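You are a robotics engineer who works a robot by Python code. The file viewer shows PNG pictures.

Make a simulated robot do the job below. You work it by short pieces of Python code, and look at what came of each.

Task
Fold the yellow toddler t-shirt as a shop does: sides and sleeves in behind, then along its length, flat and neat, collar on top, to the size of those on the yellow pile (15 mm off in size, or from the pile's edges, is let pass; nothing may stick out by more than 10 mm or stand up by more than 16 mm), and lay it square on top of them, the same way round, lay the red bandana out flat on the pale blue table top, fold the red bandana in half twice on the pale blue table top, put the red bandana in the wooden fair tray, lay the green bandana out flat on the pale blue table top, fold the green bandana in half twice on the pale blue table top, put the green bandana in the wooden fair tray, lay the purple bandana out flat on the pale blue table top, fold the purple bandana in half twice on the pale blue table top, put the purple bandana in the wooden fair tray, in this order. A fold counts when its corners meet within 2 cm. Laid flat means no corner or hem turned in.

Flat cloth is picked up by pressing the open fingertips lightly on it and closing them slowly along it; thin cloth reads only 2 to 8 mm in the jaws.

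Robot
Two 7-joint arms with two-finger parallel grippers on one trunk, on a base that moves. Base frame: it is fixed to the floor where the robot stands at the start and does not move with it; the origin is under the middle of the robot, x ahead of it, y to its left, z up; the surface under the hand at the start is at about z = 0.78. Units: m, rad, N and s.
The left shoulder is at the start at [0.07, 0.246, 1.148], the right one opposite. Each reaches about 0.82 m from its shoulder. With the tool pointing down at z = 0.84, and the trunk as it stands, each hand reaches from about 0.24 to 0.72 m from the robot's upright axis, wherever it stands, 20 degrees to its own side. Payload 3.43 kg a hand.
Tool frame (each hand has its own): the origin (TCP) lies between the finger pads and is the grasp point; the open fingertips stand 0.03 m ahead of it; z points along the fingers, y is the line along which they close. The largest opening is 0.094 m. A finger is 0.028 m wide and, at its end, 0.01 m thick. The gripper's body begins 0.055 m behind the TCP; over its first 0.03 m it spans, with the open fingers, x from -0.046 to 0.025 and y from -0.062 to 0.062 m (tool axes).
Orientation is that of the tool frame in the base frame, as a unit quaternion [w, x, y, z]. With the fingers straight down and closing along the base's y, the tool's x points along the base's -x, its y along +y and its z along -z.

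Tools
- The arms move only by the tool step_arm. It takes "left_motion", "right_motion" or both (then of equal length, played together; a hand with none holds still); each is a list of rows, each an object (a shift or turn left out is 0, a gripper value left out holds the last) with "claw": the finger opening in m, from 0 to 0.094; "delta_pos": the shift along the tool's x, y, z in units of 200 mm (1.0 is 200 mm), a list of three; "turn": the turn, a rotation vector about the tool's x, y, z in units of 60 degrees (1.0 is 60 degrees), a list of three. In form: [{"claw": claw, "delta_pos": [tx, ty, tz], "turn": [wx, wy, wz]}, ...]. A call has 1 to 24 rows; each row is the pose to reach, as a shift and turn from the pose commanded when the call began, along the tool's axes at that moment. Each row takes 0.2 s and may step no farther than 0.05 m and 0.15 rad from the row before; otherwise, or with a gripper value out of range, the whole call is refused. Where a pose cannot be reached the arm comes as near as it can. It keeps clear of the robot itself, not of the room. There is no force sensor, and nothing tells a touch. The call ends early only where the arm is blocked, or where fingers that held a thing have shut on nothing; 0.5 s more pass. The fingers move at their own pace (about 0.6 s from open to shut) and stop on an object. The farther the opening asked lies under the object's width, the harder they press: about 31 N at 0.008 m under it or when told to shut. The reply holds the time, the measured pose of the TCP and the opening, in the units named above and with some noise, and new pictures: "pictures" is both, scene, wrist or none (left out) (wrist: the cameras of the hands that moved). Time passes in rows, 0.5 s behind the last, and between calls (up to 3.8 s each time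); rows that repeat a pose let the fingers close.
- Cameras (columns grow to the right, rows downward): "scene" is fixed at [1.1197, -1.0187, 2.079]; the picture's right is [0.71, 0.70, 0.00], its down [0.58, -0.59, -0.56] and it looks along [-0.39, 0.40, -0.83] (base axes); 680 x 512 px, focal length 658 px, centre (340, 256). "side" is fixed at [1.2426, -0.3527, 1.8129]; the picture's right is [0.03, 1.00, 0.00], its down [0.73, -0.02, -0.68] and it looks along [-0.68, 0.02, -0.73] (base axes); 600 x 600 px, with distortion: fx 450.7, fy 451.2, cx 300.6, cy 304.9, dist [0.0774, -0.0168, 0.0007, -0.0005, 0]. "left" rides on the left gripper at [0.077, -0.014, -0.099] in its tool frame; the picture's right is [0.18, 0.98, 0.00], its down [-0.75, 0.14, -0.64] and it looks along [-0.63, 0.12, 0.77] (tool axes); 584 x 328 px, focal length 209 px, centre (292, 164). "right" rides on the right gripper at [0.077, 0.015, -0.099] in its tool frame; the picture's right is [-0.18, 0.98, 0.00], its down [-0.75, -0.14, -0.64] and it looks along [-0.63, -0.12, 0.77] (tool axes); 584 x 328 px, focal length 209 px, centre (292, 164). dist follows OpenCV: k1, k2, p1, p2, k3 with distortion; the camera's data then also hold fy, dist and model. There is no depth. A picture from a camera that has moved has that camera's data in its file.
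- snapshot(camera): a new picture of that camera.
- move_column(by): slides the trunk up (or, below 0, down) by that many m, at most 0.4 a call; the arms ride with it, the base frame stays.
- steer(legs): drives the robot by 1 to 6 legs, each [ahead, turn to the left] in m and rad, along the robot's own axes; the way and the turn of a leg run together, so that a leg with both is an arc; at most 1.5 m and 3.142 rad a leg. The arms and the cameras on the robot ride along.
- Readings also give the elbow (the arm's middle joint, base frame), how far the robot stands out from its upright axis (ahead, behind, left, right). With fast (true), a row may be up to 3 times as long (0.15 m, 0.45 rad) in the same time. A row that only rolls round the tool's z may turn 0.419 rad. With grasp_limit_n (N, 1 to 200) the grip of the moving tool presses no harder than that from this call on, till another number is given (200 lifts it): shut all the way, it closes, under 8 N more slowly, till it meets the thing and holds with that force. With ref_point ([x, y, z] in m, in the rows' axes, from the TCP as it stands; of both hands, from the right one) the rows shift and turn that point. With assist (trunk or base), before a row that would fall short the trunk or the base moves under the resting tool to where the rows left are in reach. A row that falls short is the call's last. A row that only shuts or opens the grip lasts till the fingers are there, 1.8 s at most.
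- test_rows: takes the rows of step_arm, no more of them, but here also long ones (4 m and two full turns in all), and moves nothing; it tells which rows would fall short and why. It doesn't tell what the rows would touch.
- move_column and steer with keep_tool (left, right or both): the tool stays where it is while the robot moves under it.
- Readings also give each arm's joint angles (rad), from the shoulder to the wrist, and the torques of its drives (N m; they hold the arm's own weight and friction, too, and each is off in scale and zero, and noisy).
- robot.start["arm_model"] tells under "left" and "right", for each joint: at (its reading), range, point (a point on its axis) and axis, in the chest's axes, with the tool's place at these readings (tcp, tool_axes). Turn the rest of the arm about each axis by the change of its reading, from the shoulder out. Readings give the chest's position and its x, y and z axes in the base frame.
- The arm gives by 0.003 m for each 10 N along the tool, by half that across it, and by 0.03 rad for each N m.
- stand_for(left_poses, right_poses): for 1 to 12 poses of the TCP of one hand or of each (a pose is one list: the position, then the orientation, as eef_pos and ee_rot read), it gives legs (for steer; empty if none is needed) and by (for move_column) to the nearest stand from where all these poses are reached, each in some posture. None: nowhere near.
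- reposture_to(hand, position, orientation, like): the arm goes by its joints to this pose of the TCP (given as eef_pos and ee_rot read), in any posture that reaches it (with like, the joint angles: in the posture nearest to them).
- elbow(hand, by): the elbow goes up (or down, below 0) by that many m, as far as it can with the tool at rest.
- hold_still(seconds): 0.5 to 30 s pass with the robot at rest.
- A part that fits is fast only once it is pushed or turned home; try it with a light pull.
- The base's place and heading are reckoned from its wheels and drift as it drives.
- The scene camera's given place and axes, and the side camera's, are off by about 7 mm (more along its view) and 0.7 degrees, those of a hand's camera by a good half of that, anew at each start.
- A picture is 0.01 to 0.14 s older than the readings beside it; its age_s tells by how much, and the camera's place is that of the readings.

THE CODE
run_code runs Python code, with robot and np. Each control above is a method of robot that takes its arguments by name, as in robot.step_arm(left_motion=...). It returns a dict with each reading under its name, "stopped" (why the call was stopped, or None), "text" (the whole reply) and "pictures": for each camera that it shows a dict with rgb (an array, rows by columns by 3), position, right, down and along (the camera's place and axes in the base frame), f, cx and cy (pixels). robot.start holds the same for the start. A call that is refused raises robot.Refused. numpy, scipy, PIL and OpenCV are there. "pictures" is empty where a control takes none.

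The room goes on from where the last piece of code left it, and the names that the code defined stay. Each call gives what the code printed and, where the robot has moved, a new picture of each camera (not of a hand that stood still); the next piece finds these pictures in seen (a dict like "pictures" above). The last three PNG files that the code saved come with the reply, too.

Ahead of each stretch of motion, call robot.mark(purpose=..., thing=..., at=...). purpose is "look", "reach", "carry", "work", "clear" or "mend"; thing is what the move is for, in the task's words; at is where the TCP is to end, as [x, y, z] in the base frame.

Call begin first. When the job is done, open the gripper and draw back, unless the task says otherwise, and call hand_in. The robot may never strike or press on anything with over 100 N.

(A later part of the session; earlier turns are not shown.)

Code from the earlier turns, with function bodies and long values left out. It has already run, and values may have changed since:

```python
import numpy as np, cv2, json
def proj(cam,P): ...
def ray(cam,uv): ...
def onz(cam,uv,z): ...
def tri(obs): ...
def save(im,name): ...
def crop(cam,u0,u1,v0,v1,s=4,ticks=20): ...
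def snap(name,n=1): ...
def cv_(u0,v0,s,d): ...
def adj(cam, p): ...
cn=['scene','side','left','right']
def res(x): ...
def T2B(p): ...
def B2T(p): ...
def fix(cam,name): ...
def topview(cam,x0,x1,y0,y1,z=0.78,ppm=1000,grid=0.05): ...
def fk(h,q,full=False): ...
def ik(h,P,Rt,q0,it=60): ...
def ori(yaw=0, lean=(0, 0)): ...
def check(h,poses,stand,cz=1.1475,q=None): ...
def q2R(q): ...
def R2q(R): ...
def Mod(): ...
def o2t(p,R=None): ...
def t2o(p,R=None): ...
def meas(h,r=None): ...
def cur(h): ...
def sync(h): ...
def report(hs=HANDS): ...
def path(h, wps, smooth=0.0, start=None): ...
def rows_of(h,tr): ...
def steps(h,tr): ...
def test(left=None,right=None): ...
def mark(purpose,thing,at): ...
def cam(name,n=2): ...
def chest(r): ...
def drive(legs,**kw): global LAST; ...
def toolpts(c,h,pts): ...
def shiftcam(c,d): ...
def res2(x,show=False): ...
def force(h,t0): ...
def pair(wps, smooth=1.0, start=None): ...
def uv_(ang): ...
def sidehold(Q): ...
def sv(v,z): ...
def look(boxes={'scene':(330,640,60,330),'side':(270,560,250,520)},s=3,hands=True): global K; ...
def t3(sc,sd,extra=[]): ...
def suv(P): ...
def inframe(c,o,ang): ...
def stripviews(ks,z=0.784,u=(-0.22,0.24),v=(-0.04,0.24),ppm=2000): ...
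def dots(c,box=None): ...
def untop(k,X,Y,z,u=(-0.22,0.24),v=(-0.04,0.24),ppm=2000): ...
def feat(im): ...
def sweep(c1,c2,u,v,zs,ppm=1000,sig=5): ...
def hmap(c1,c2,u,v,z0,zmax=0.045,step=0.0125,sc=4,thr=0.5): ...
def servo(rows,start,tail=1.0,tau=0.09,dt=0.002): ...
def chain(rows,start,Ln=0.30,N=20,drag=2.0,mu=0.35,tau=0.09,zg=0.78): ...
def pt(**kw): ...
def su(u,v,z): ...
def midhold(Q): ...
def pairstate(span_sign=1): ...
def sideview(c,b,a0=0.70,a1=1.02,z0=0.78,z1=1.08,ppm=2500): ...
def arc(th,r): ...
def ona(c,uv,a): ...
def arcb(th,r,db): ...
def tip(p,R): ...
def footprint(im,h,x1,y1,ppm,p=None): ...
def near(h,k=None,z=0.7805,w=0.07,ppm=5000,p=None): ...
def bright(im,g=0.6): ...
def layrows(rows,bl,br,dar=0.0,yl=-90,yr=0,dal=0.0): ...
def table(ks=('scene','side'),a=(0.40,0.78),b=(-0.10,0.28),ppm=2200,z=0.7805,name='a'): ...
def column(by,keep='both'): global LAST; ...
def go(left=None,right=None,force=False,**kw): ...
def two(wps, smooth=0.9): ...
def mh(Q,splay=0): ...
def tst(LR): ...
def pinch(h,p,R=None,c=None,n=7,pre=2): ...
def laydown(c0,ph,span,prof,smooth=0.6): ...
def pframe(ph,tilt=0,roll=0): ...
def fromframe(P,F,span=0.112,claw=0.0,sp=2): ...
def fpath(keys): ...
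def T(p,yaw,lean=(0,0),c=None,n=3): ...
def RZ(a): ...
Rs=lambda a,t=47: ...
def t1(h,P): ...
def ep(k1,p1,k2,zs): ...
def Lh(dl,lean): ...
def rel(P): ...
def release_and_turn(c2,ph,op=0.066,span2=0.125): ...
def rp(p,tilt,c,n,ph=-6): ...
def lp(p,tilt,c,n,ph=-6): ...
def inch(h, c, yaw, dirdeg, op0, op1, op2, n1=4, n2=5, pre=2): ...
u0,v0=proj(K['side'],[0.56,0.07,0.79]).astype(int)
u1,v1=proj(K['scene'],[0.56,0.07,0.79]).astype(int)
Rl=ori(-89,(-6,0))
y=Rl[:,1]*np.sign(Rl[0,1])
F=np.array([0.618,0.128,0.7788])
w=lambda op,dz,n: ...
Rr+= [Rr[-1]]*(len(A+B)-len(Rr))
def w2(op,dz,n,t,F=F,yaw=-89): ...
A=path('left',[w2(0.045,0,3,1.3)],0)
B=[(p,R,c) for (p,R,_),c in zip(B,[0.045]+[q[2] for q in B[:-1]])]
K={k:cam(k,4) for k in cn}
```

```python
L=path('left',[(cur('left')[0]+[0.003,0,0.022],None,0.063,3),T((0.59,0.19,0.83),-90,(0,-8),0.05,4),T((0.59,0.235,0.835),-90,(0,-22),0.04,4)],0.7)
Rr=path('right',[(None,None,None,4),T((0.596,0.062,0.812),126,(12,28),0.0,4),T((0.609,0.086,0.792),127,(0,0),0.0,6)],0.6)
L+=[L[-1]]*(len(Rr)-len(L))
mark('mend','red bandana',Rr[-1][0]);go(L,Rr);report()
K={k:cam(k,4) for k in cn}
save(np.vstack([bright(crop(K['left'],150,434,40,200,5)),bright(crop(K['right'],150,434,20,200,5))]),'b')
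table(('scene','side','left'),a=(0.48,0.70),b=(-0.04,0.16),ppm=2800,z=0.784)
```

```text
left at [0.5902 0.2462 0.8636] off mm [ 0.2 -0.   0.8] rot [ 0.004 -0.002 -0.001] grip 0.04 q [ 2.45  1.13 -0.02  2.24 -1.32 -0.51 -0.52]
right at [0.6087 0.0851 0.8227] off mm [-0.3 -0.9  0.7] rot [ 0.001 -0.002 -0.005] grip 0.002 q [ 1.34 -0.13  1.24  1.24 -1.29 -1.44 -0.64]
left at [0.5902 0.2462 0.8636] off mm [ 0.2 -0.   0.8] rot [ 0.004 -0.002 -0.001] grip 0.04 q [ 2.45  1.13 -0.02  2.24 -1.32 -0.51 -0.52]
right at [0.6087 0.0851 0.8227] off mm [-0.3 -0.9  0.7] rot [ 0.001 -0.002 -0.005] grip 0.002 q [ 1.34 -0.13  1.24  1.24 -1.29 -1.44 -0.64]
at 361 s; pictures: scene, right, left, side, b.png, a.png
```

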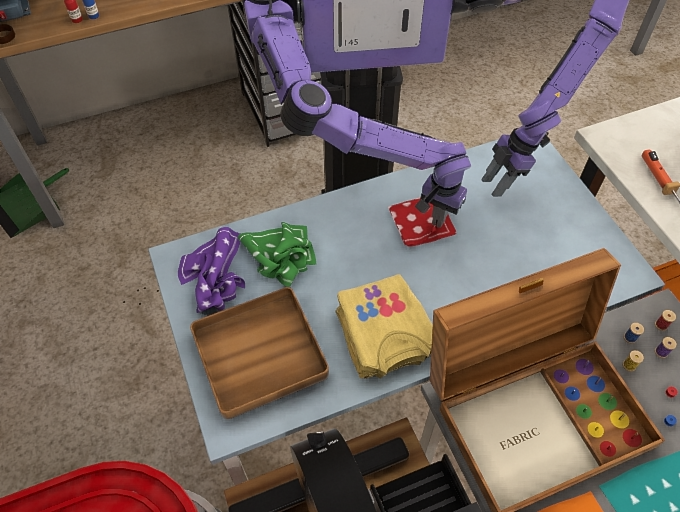

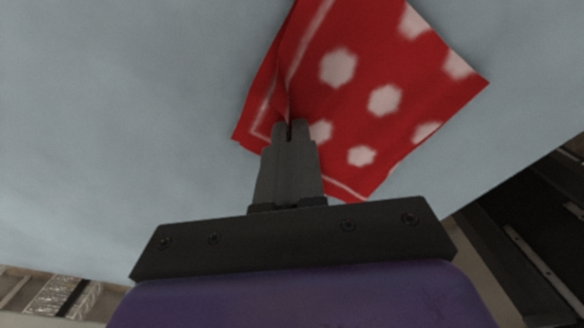

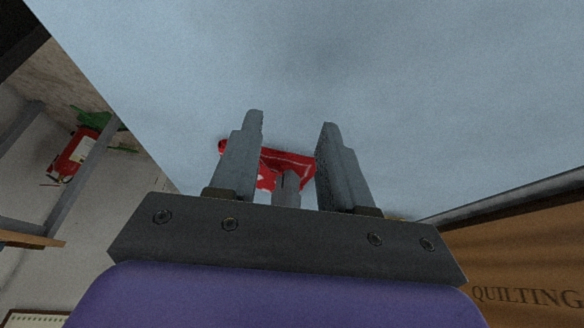

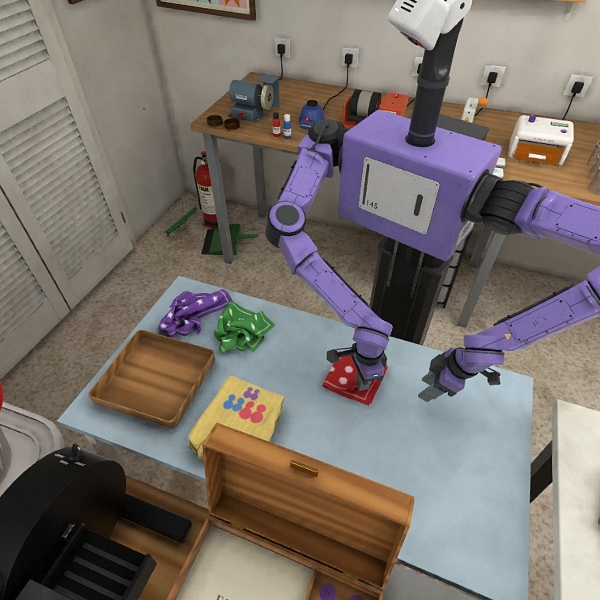

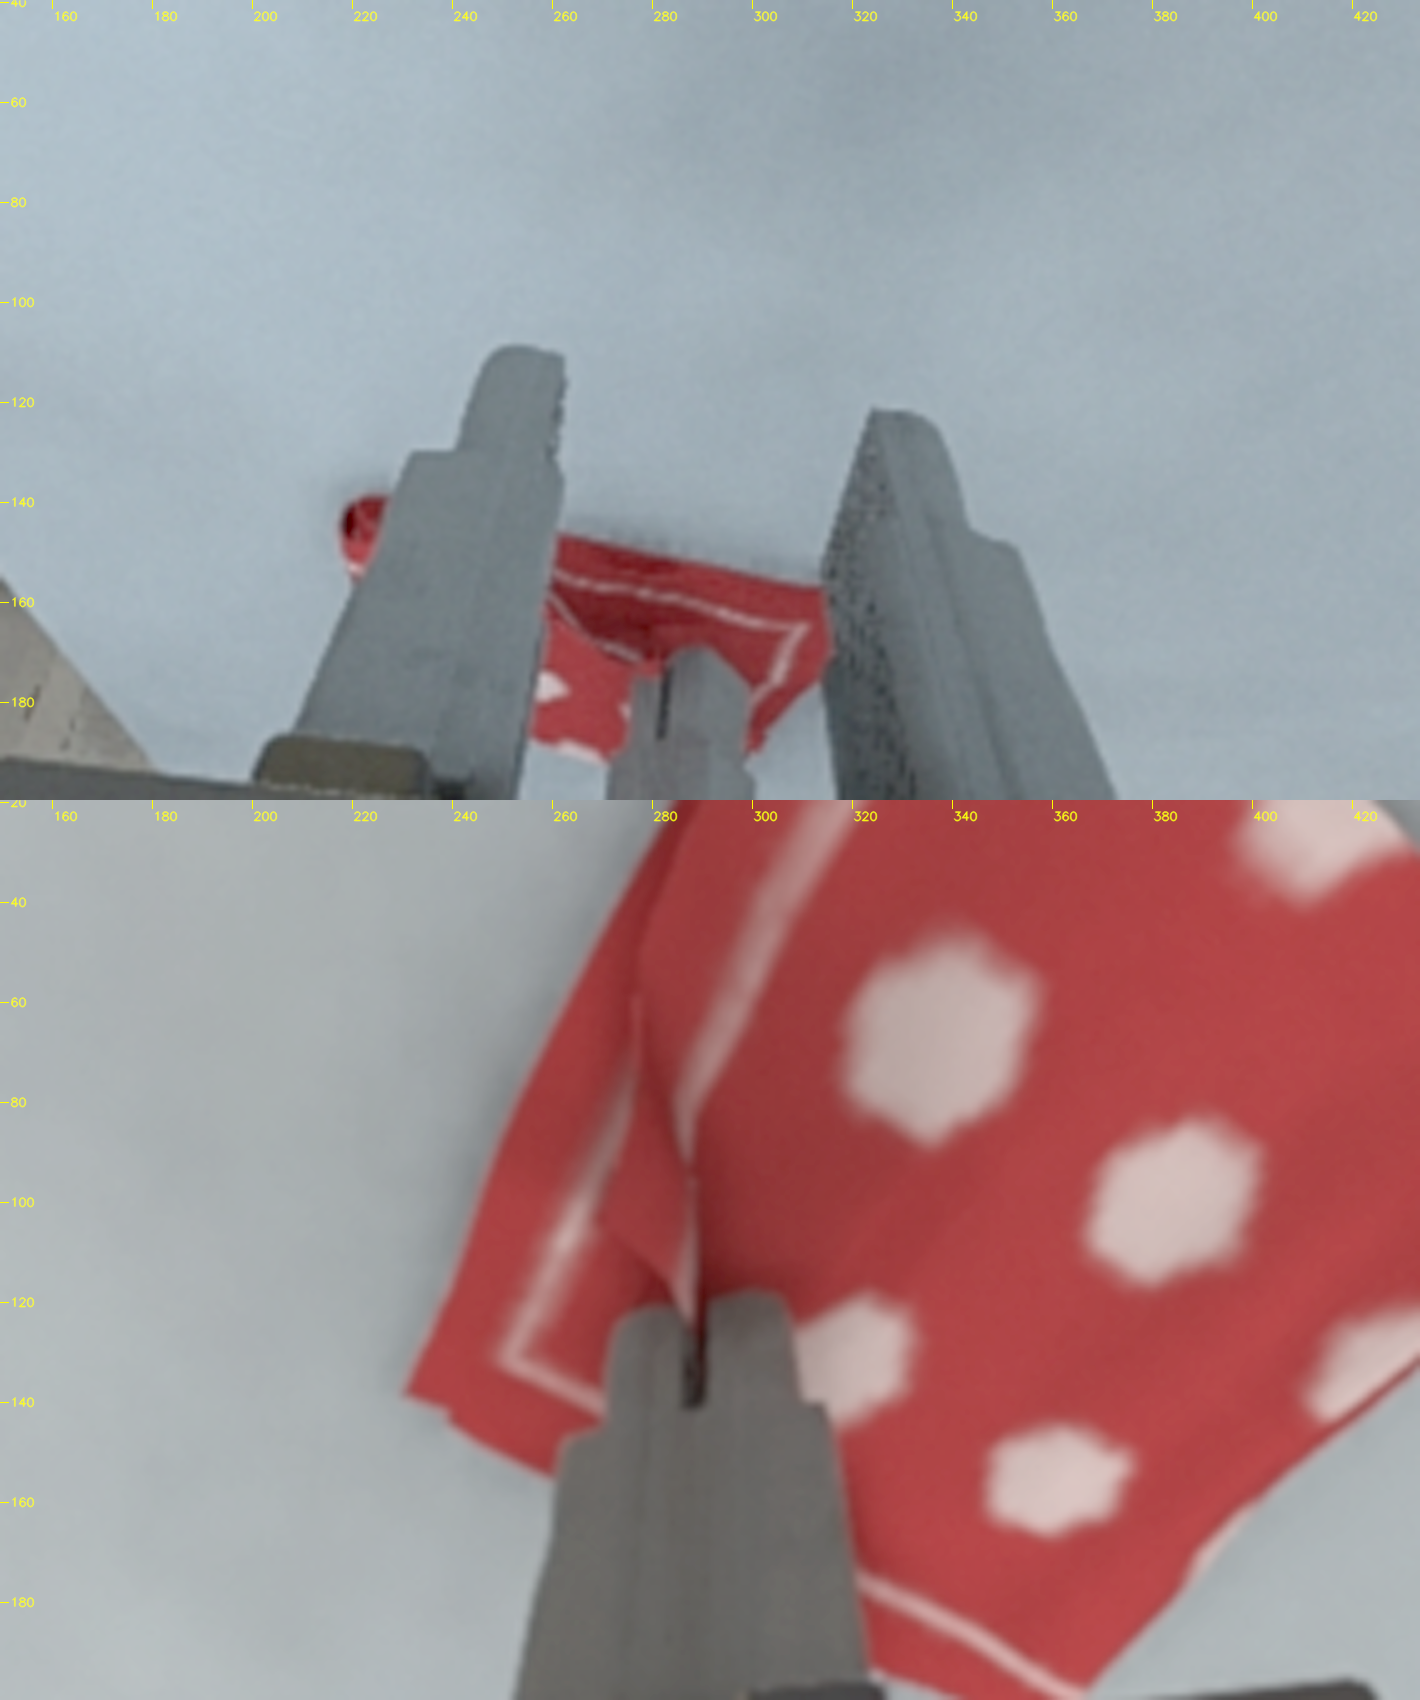

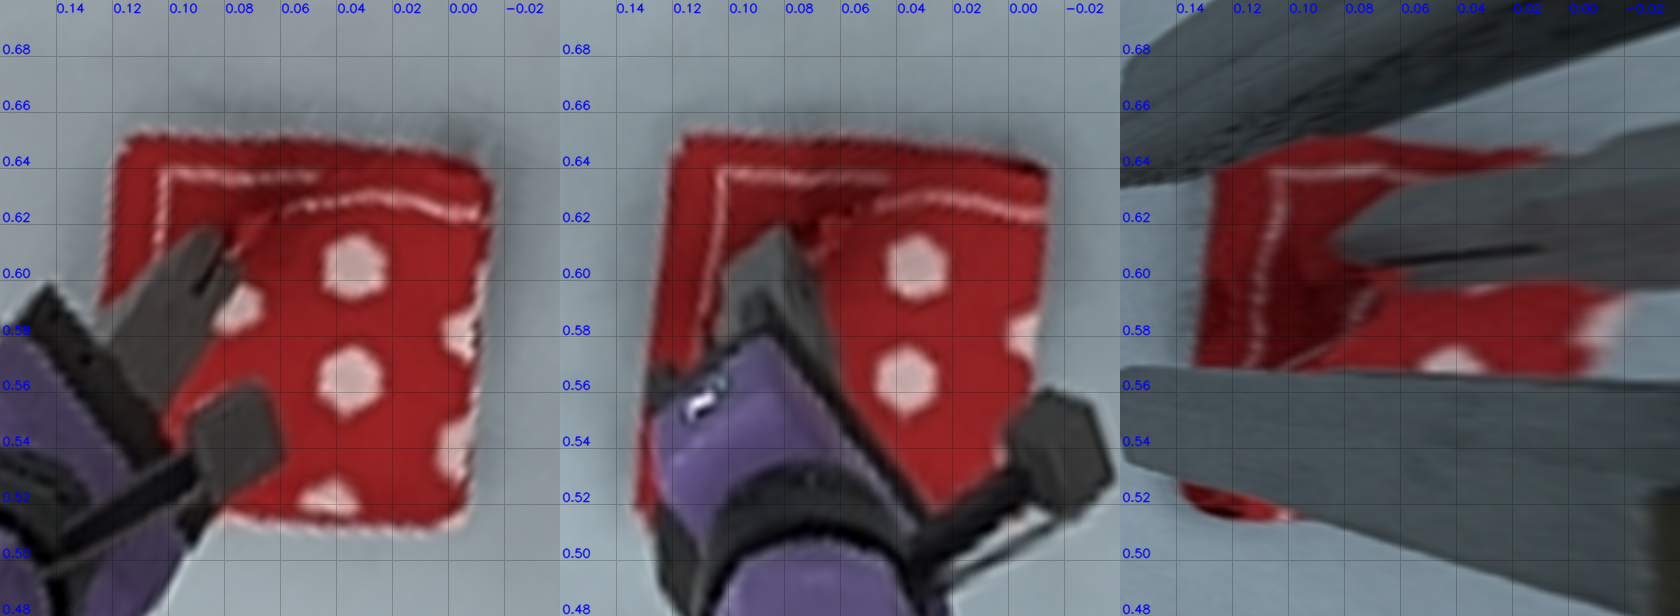

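```python
d=np.array([np.cos(np.radians(37)),np.sin(np.radians(37)),0]);c=np.array([0.609,0.086,0.783])
A=path('right',[T(c,127,(0,0),0.0,2)],0)
B=path('right',[T(c+0.016*d,127,(0,0),0.033,6),T(c+0.016*d,127,(0,0),0.033,1)],0,start=A[-1]);B=[(p,R,cc) for (p,R,_),cc in zip(B,[0.0]+[q[2] for q in B[:-1]])]
C=path('right',[T(c+0.016*d+[0,0,0.02],127,(0,0),0.034,2),T((0.59,0.055,0.845),110,(0,0),0.04,3)],0.5,start=B[-1])
mark('clear','red bandana',C[-1][0]);go(right=A+B+C);report()
K={k:cam(k,4) for k in cn}
save(np.vstack([bright(crop(K['left'],150,434,80,200,5)),bright(crop(K['right'],150,434,20,200,5))]),'b')
table(('scene','side','right'),a=(0.48,0.70),b=(-0.04,0.16),ppm=2800,z=0.784)
```

```text
right at [0.5896 0.0553 0.8762] off mm [-0.4  0.3  1.2] rot [-0.003  0.003 -0.007] grip 0.0412 q [ 1.48  0.02  1.26  1.5  -1.21 -1.49 -0.24]
left at [0.5902 0.2468 0.8633] off mm [0.2 0.5 0.5] rot [ 0.002 -0.001 -0.001] grip 0.04 q [ 2.44  1.13 -0.02  2.24 -1.33 -0.5  -0.52]
right at [0.5896 0.0553 0.8762] off mm [-0.4  0.3  1.2] rot [-0.003  0.003 -0.007] grip 0.0412 q [ 1.48  0.02  1.26  1.5  -1.21 -1.49 -0.24]
at 364 s; pictures: scene, right, side, b.png, a.png
```

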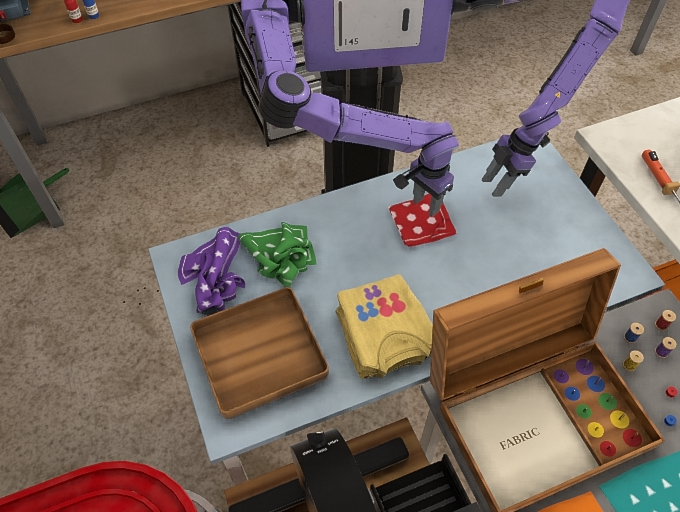

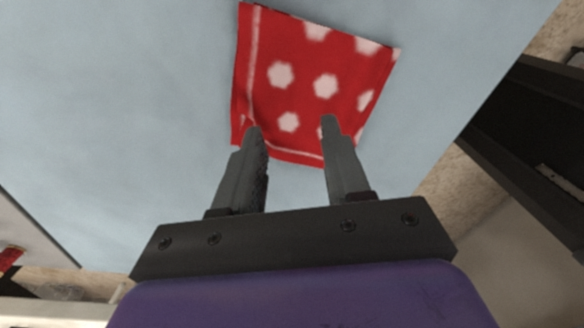

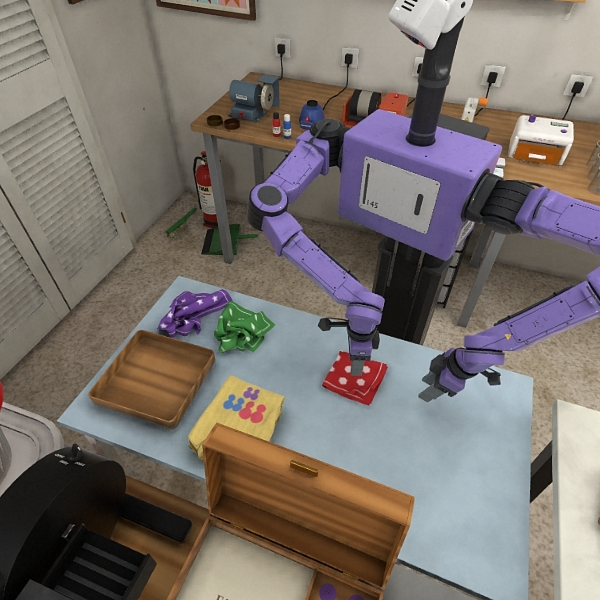

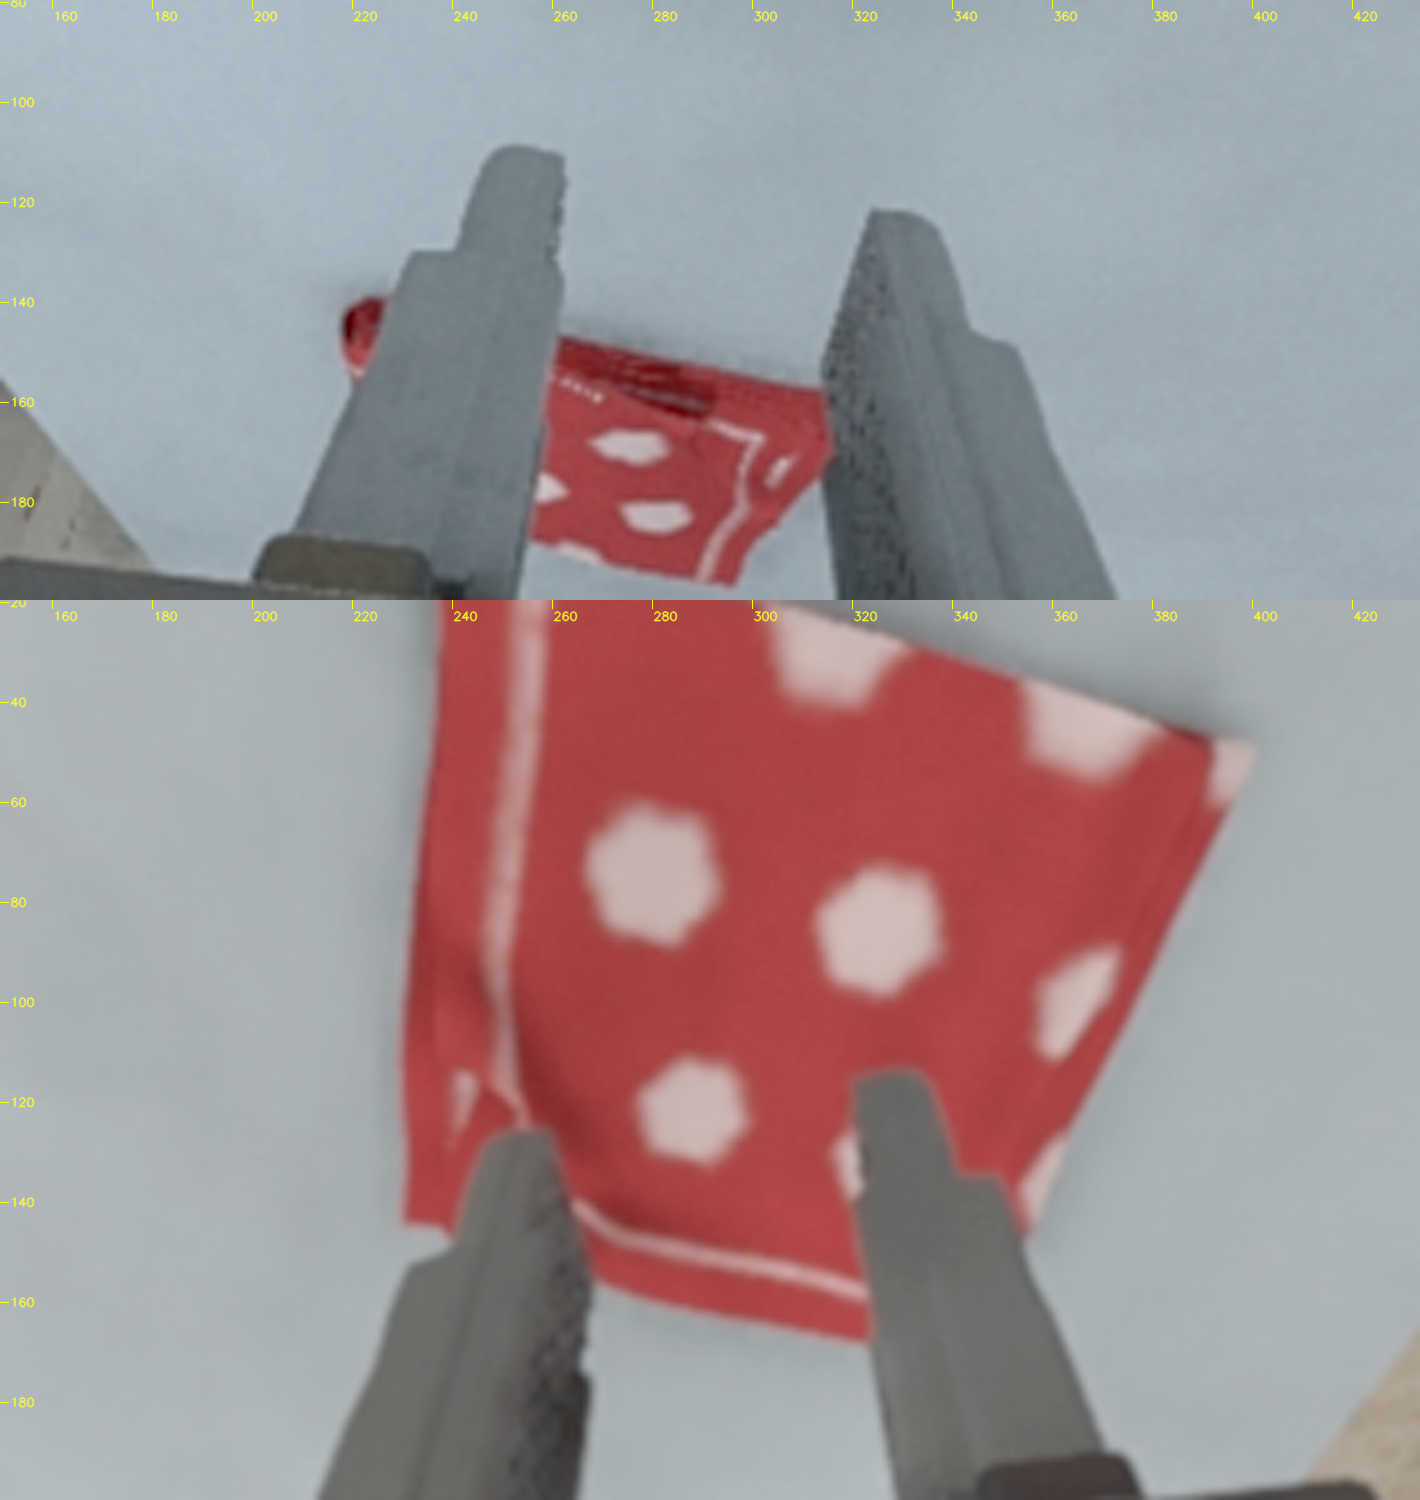

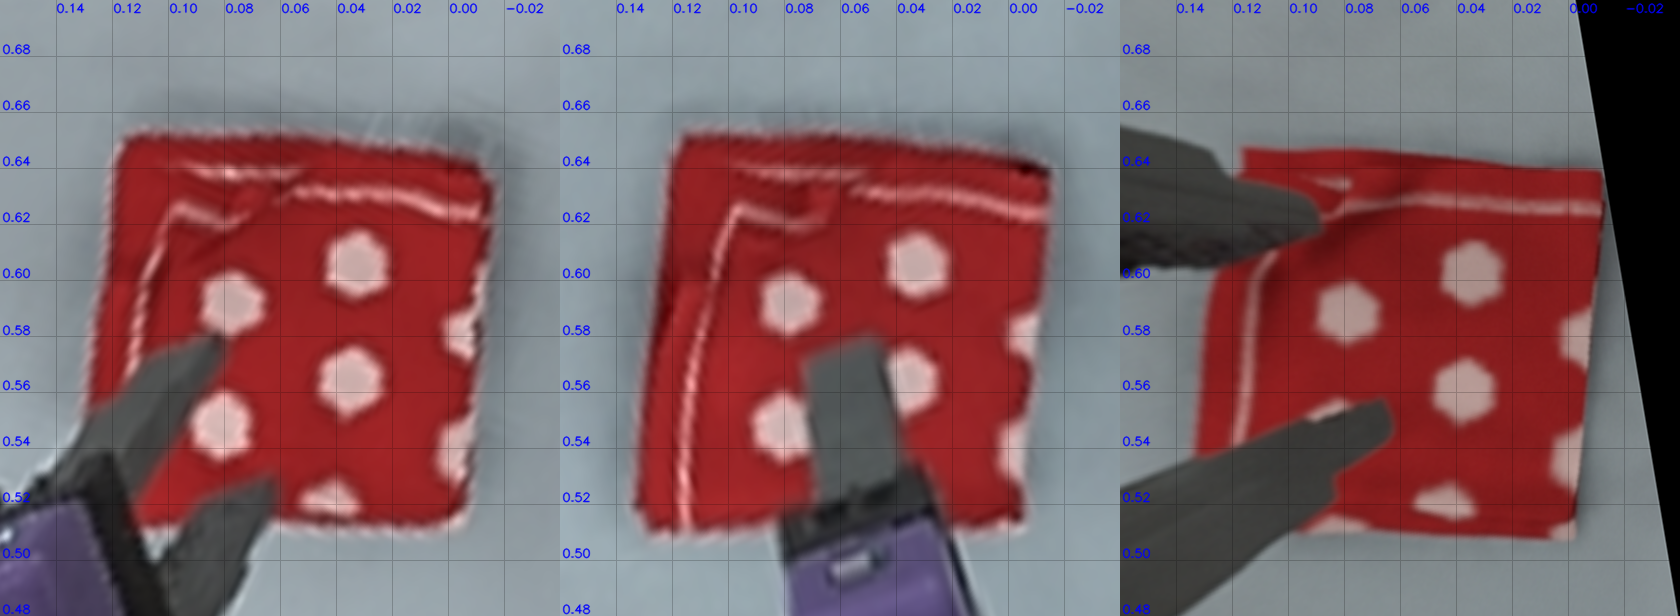

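```python
K={k:cam(k,10) for k in cn}
def enh(im,lo=60,hi=190):
    r=im[...,0].astype(float);g=np.clip((r-lo)/(hi-lo),0,1)*255;return np.dstack([g]*3).astype(np.uint8)
ims=[topview(K[k],0.59,0.67,0.06,0.14,0.786,7000,0.01) for k in('scene','side','left')]
save(np.vstack([np.hstack(ims),np.hstack([enh(i,np.percentile(i[...,0],2),np.percentile(i[...,0],90)) for i in ims])]),'a')
print(tri([(K['left'],(301.5,167)),(K['side'],proj(K['side'],[0.626,0.096,0.784]))]))
```

```text
(array([0.62704288, 0.09640291, 0.78421639]), [array([-0.5,  0.3]), array([0.1, 0.3])])
at 364 s; pictures: a.png
```

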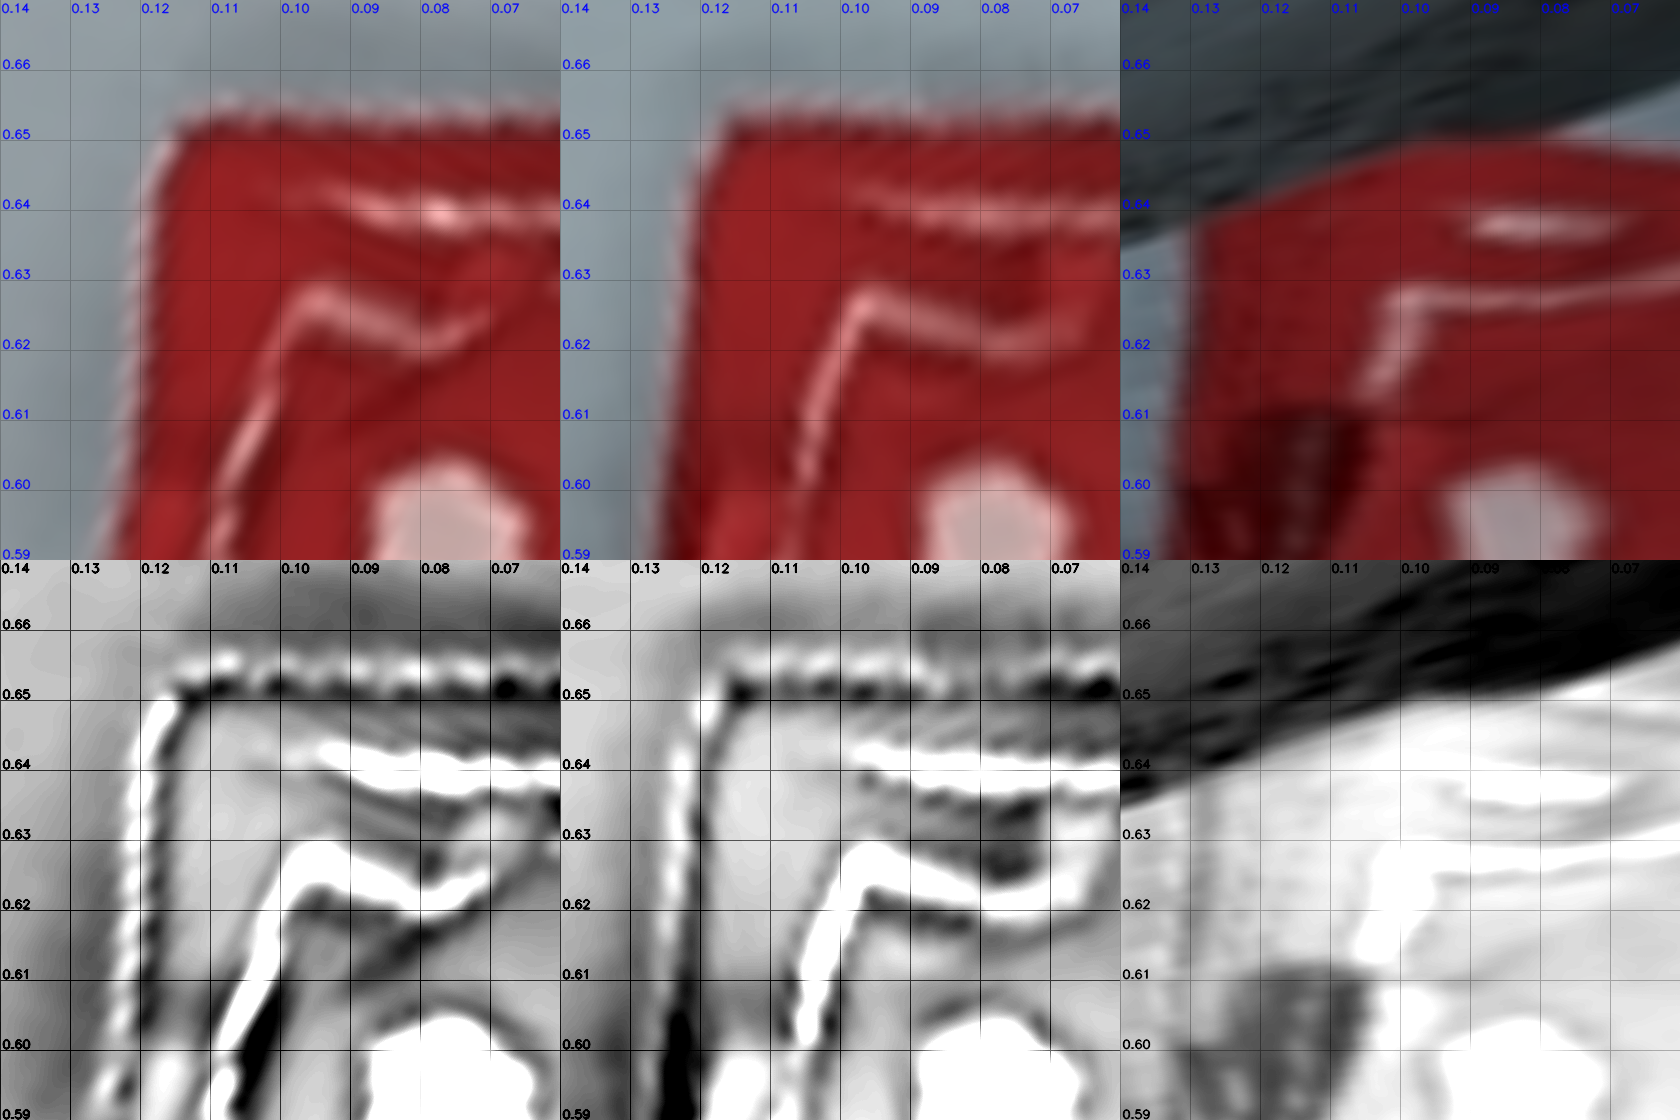

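```python
P=path('right',[T((0.53,0.05,0.85),95,(15,0),0.045,4),T((0.482,0.068,0.818),86,(42,-3),0.05,5)],0.7)
print(t1('right',P))
mark('reach','red bandana',P[-1][0]);go(right=P);report()
K={k:cam(k,6) for k in cn}
save(np.vstack([bright(crop(K['right'],130,414,20,220,5)),bright(crop(K['left'],150,434,100,200,5))]),'b')
table(('scene','side','right'),a=(0.48,0.70),b=(-0.04,0.16),ppm=2800,z=0.782)
```

```text
every row is in reach
right at [0.462  0.0698 0.8413] off mm [0.1 0.4 1. ] rot [ 0.003  0.    -0.004] grip 0.0481 q [ 1.47 -0.2   0.89  2.05 -1.99 -1.87  1.39]
left at [0.5902 0.2464 0.8635] off mm [0.2 0.2 0.7] rot [ 0.004 -0.002 -0.001] grip 0.04 q [ 2.45  1.13 -0.02  2.24 -1.32 -0.5  -0.52]
right at [0.462  0.0698 0.8413] off mm [0.1 0.4 1. ] rot [ 0.003  0.    -0.004] grip 0.0481 q [ 1.47 -0.2   0.89  2.05 -1.99 -1.87  1.39]
at 367 s; pictures: scene, right, side, b.png, a.png
```

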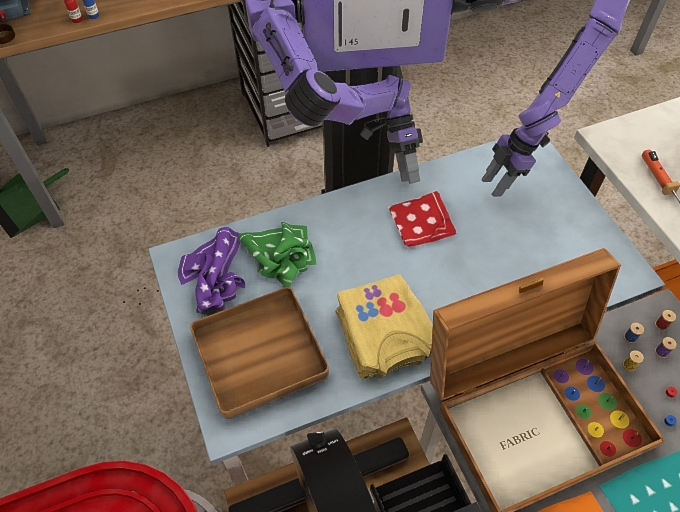

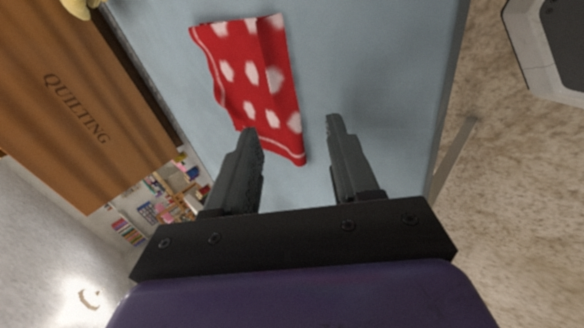

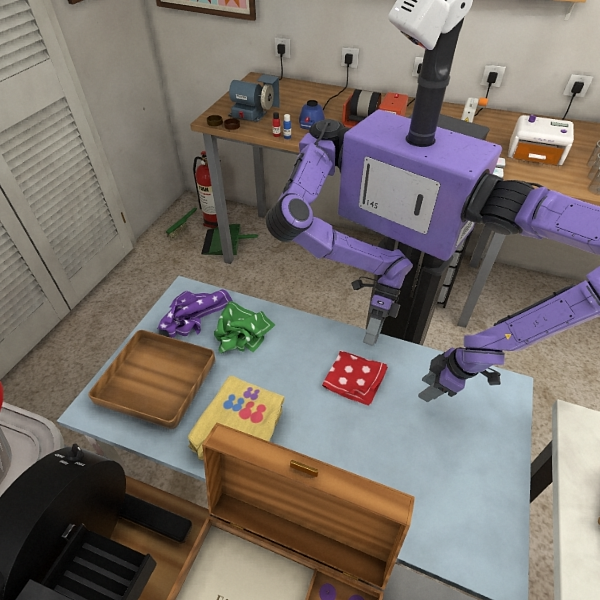

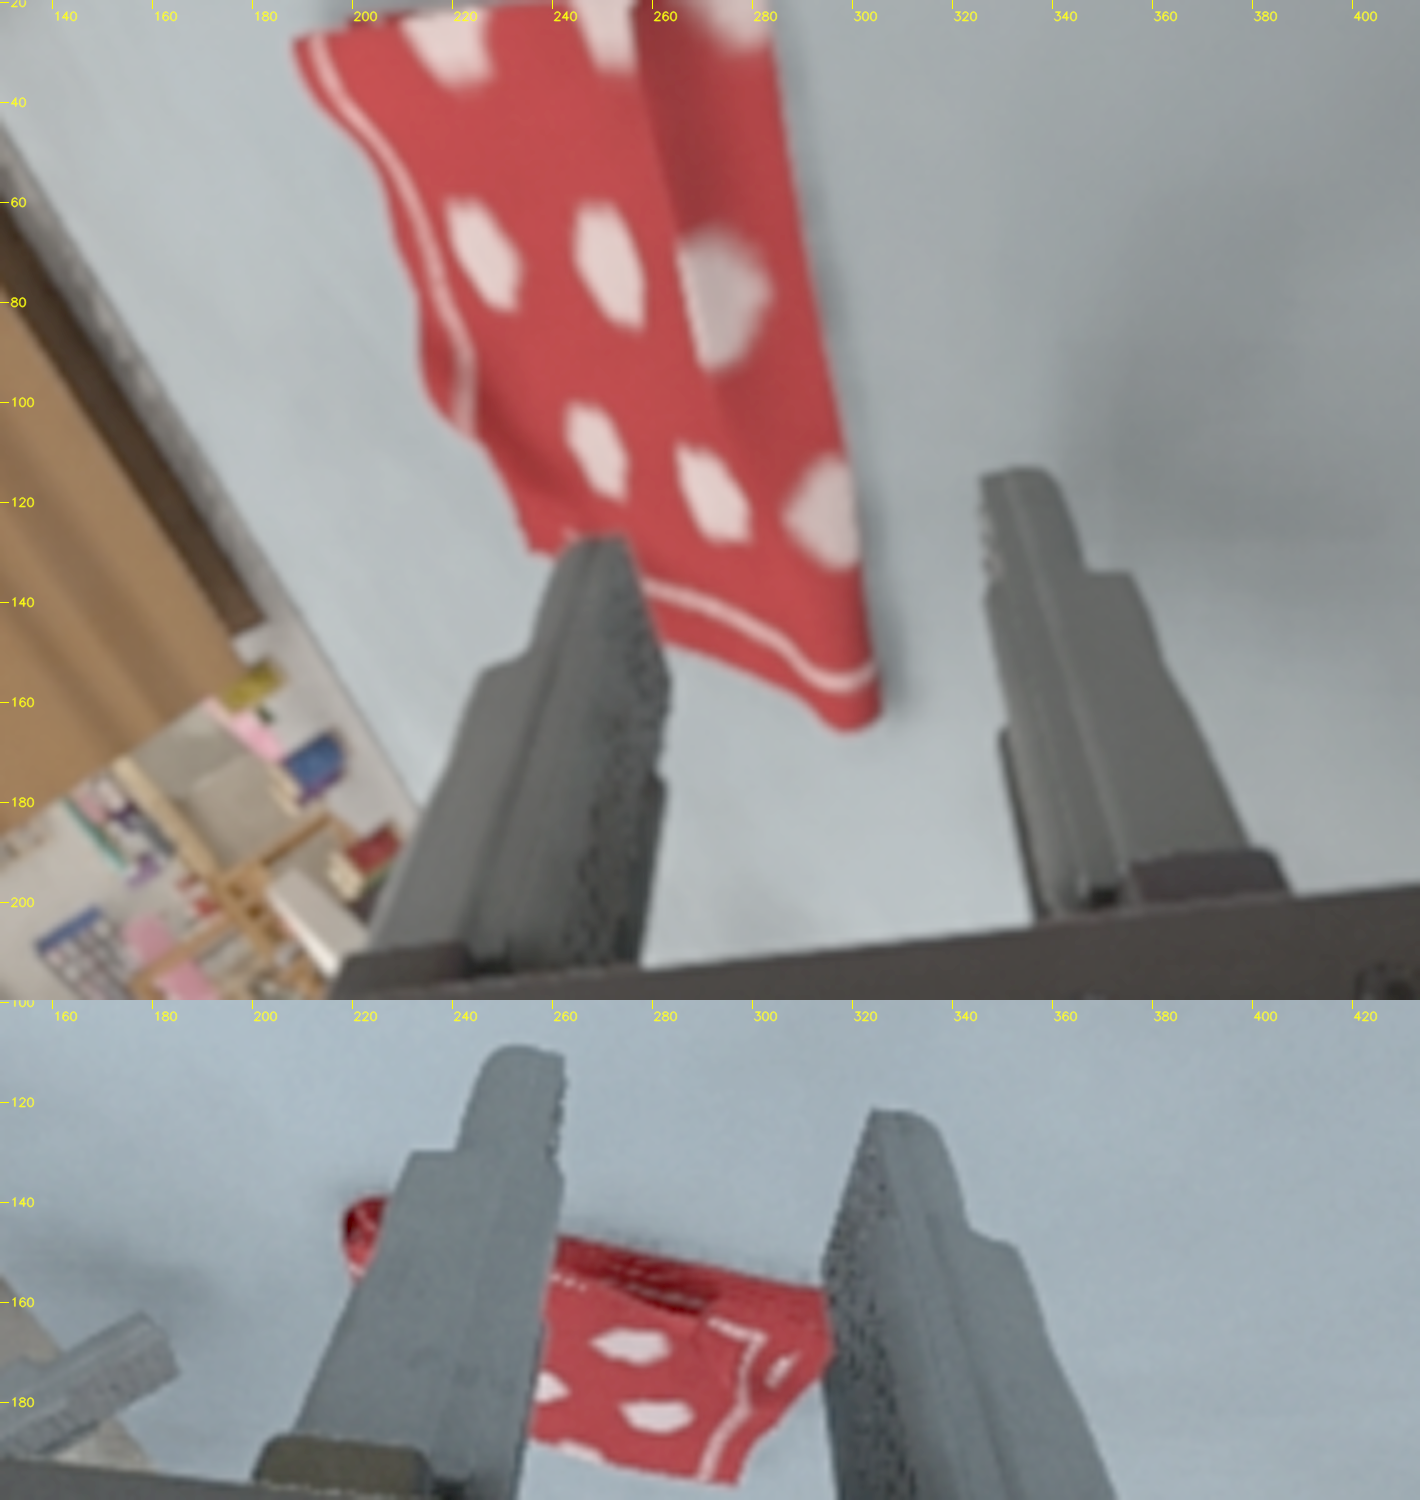

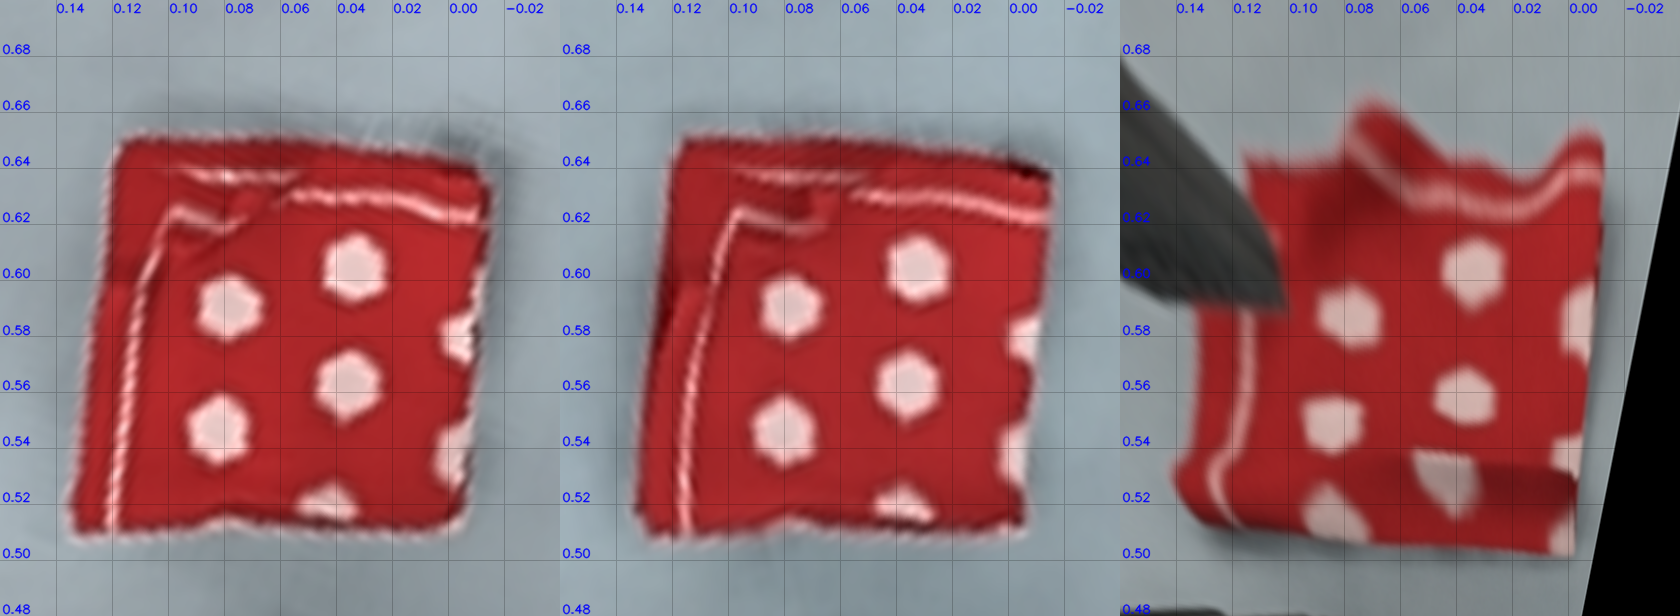

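```python
K={k:cam(k,8) for k in cn}
table(('scene','side'),a=(0.60,0.94),b=(-0.60,-0.26),ppm=2400,z=0.825,name='a')
table(('scene','side'),a=(0.40,0.70),b=(-0.58,-0.18),ppm=2100,z=0.785,name='b')
for p,l in[((0.735,-0.40,0.787),0),((0.735,-0.40,0.787),8),((0.735,-0.40,0.787),14),((0.775,-0.39,0.787),14),((0.775,-0.39,0.787),20),((0.735,-0.40,0.88),14)]:
    print(p,l,t1('right',path('right',[T((0.55,-0.1,0.92),0,(10,0),0,8),T(p,0,(l,0),0,8)]))[:150])
```

```text
(0.735, -0.4, 0.787) 0 right hand would fall short: row 16 (row 16: the arm is stretched; short by 0.008 m and 0.0 rad; the last pose is in reach with the trunk moved by -0.
(0.735, -0.4, 0.787) 8 every row is in reach
(0.735, -0.4, 0.787) 14 every row is in reach
(0.775, -0.39, 0.787) 14 every row is in reach
(0.775, -0.39, 0.787) 20 every row is in reach
(0.735, -0.4, 0.88) 14 every row is in reach
at 367 s; pictures: scene, side, a.png, b.png
```

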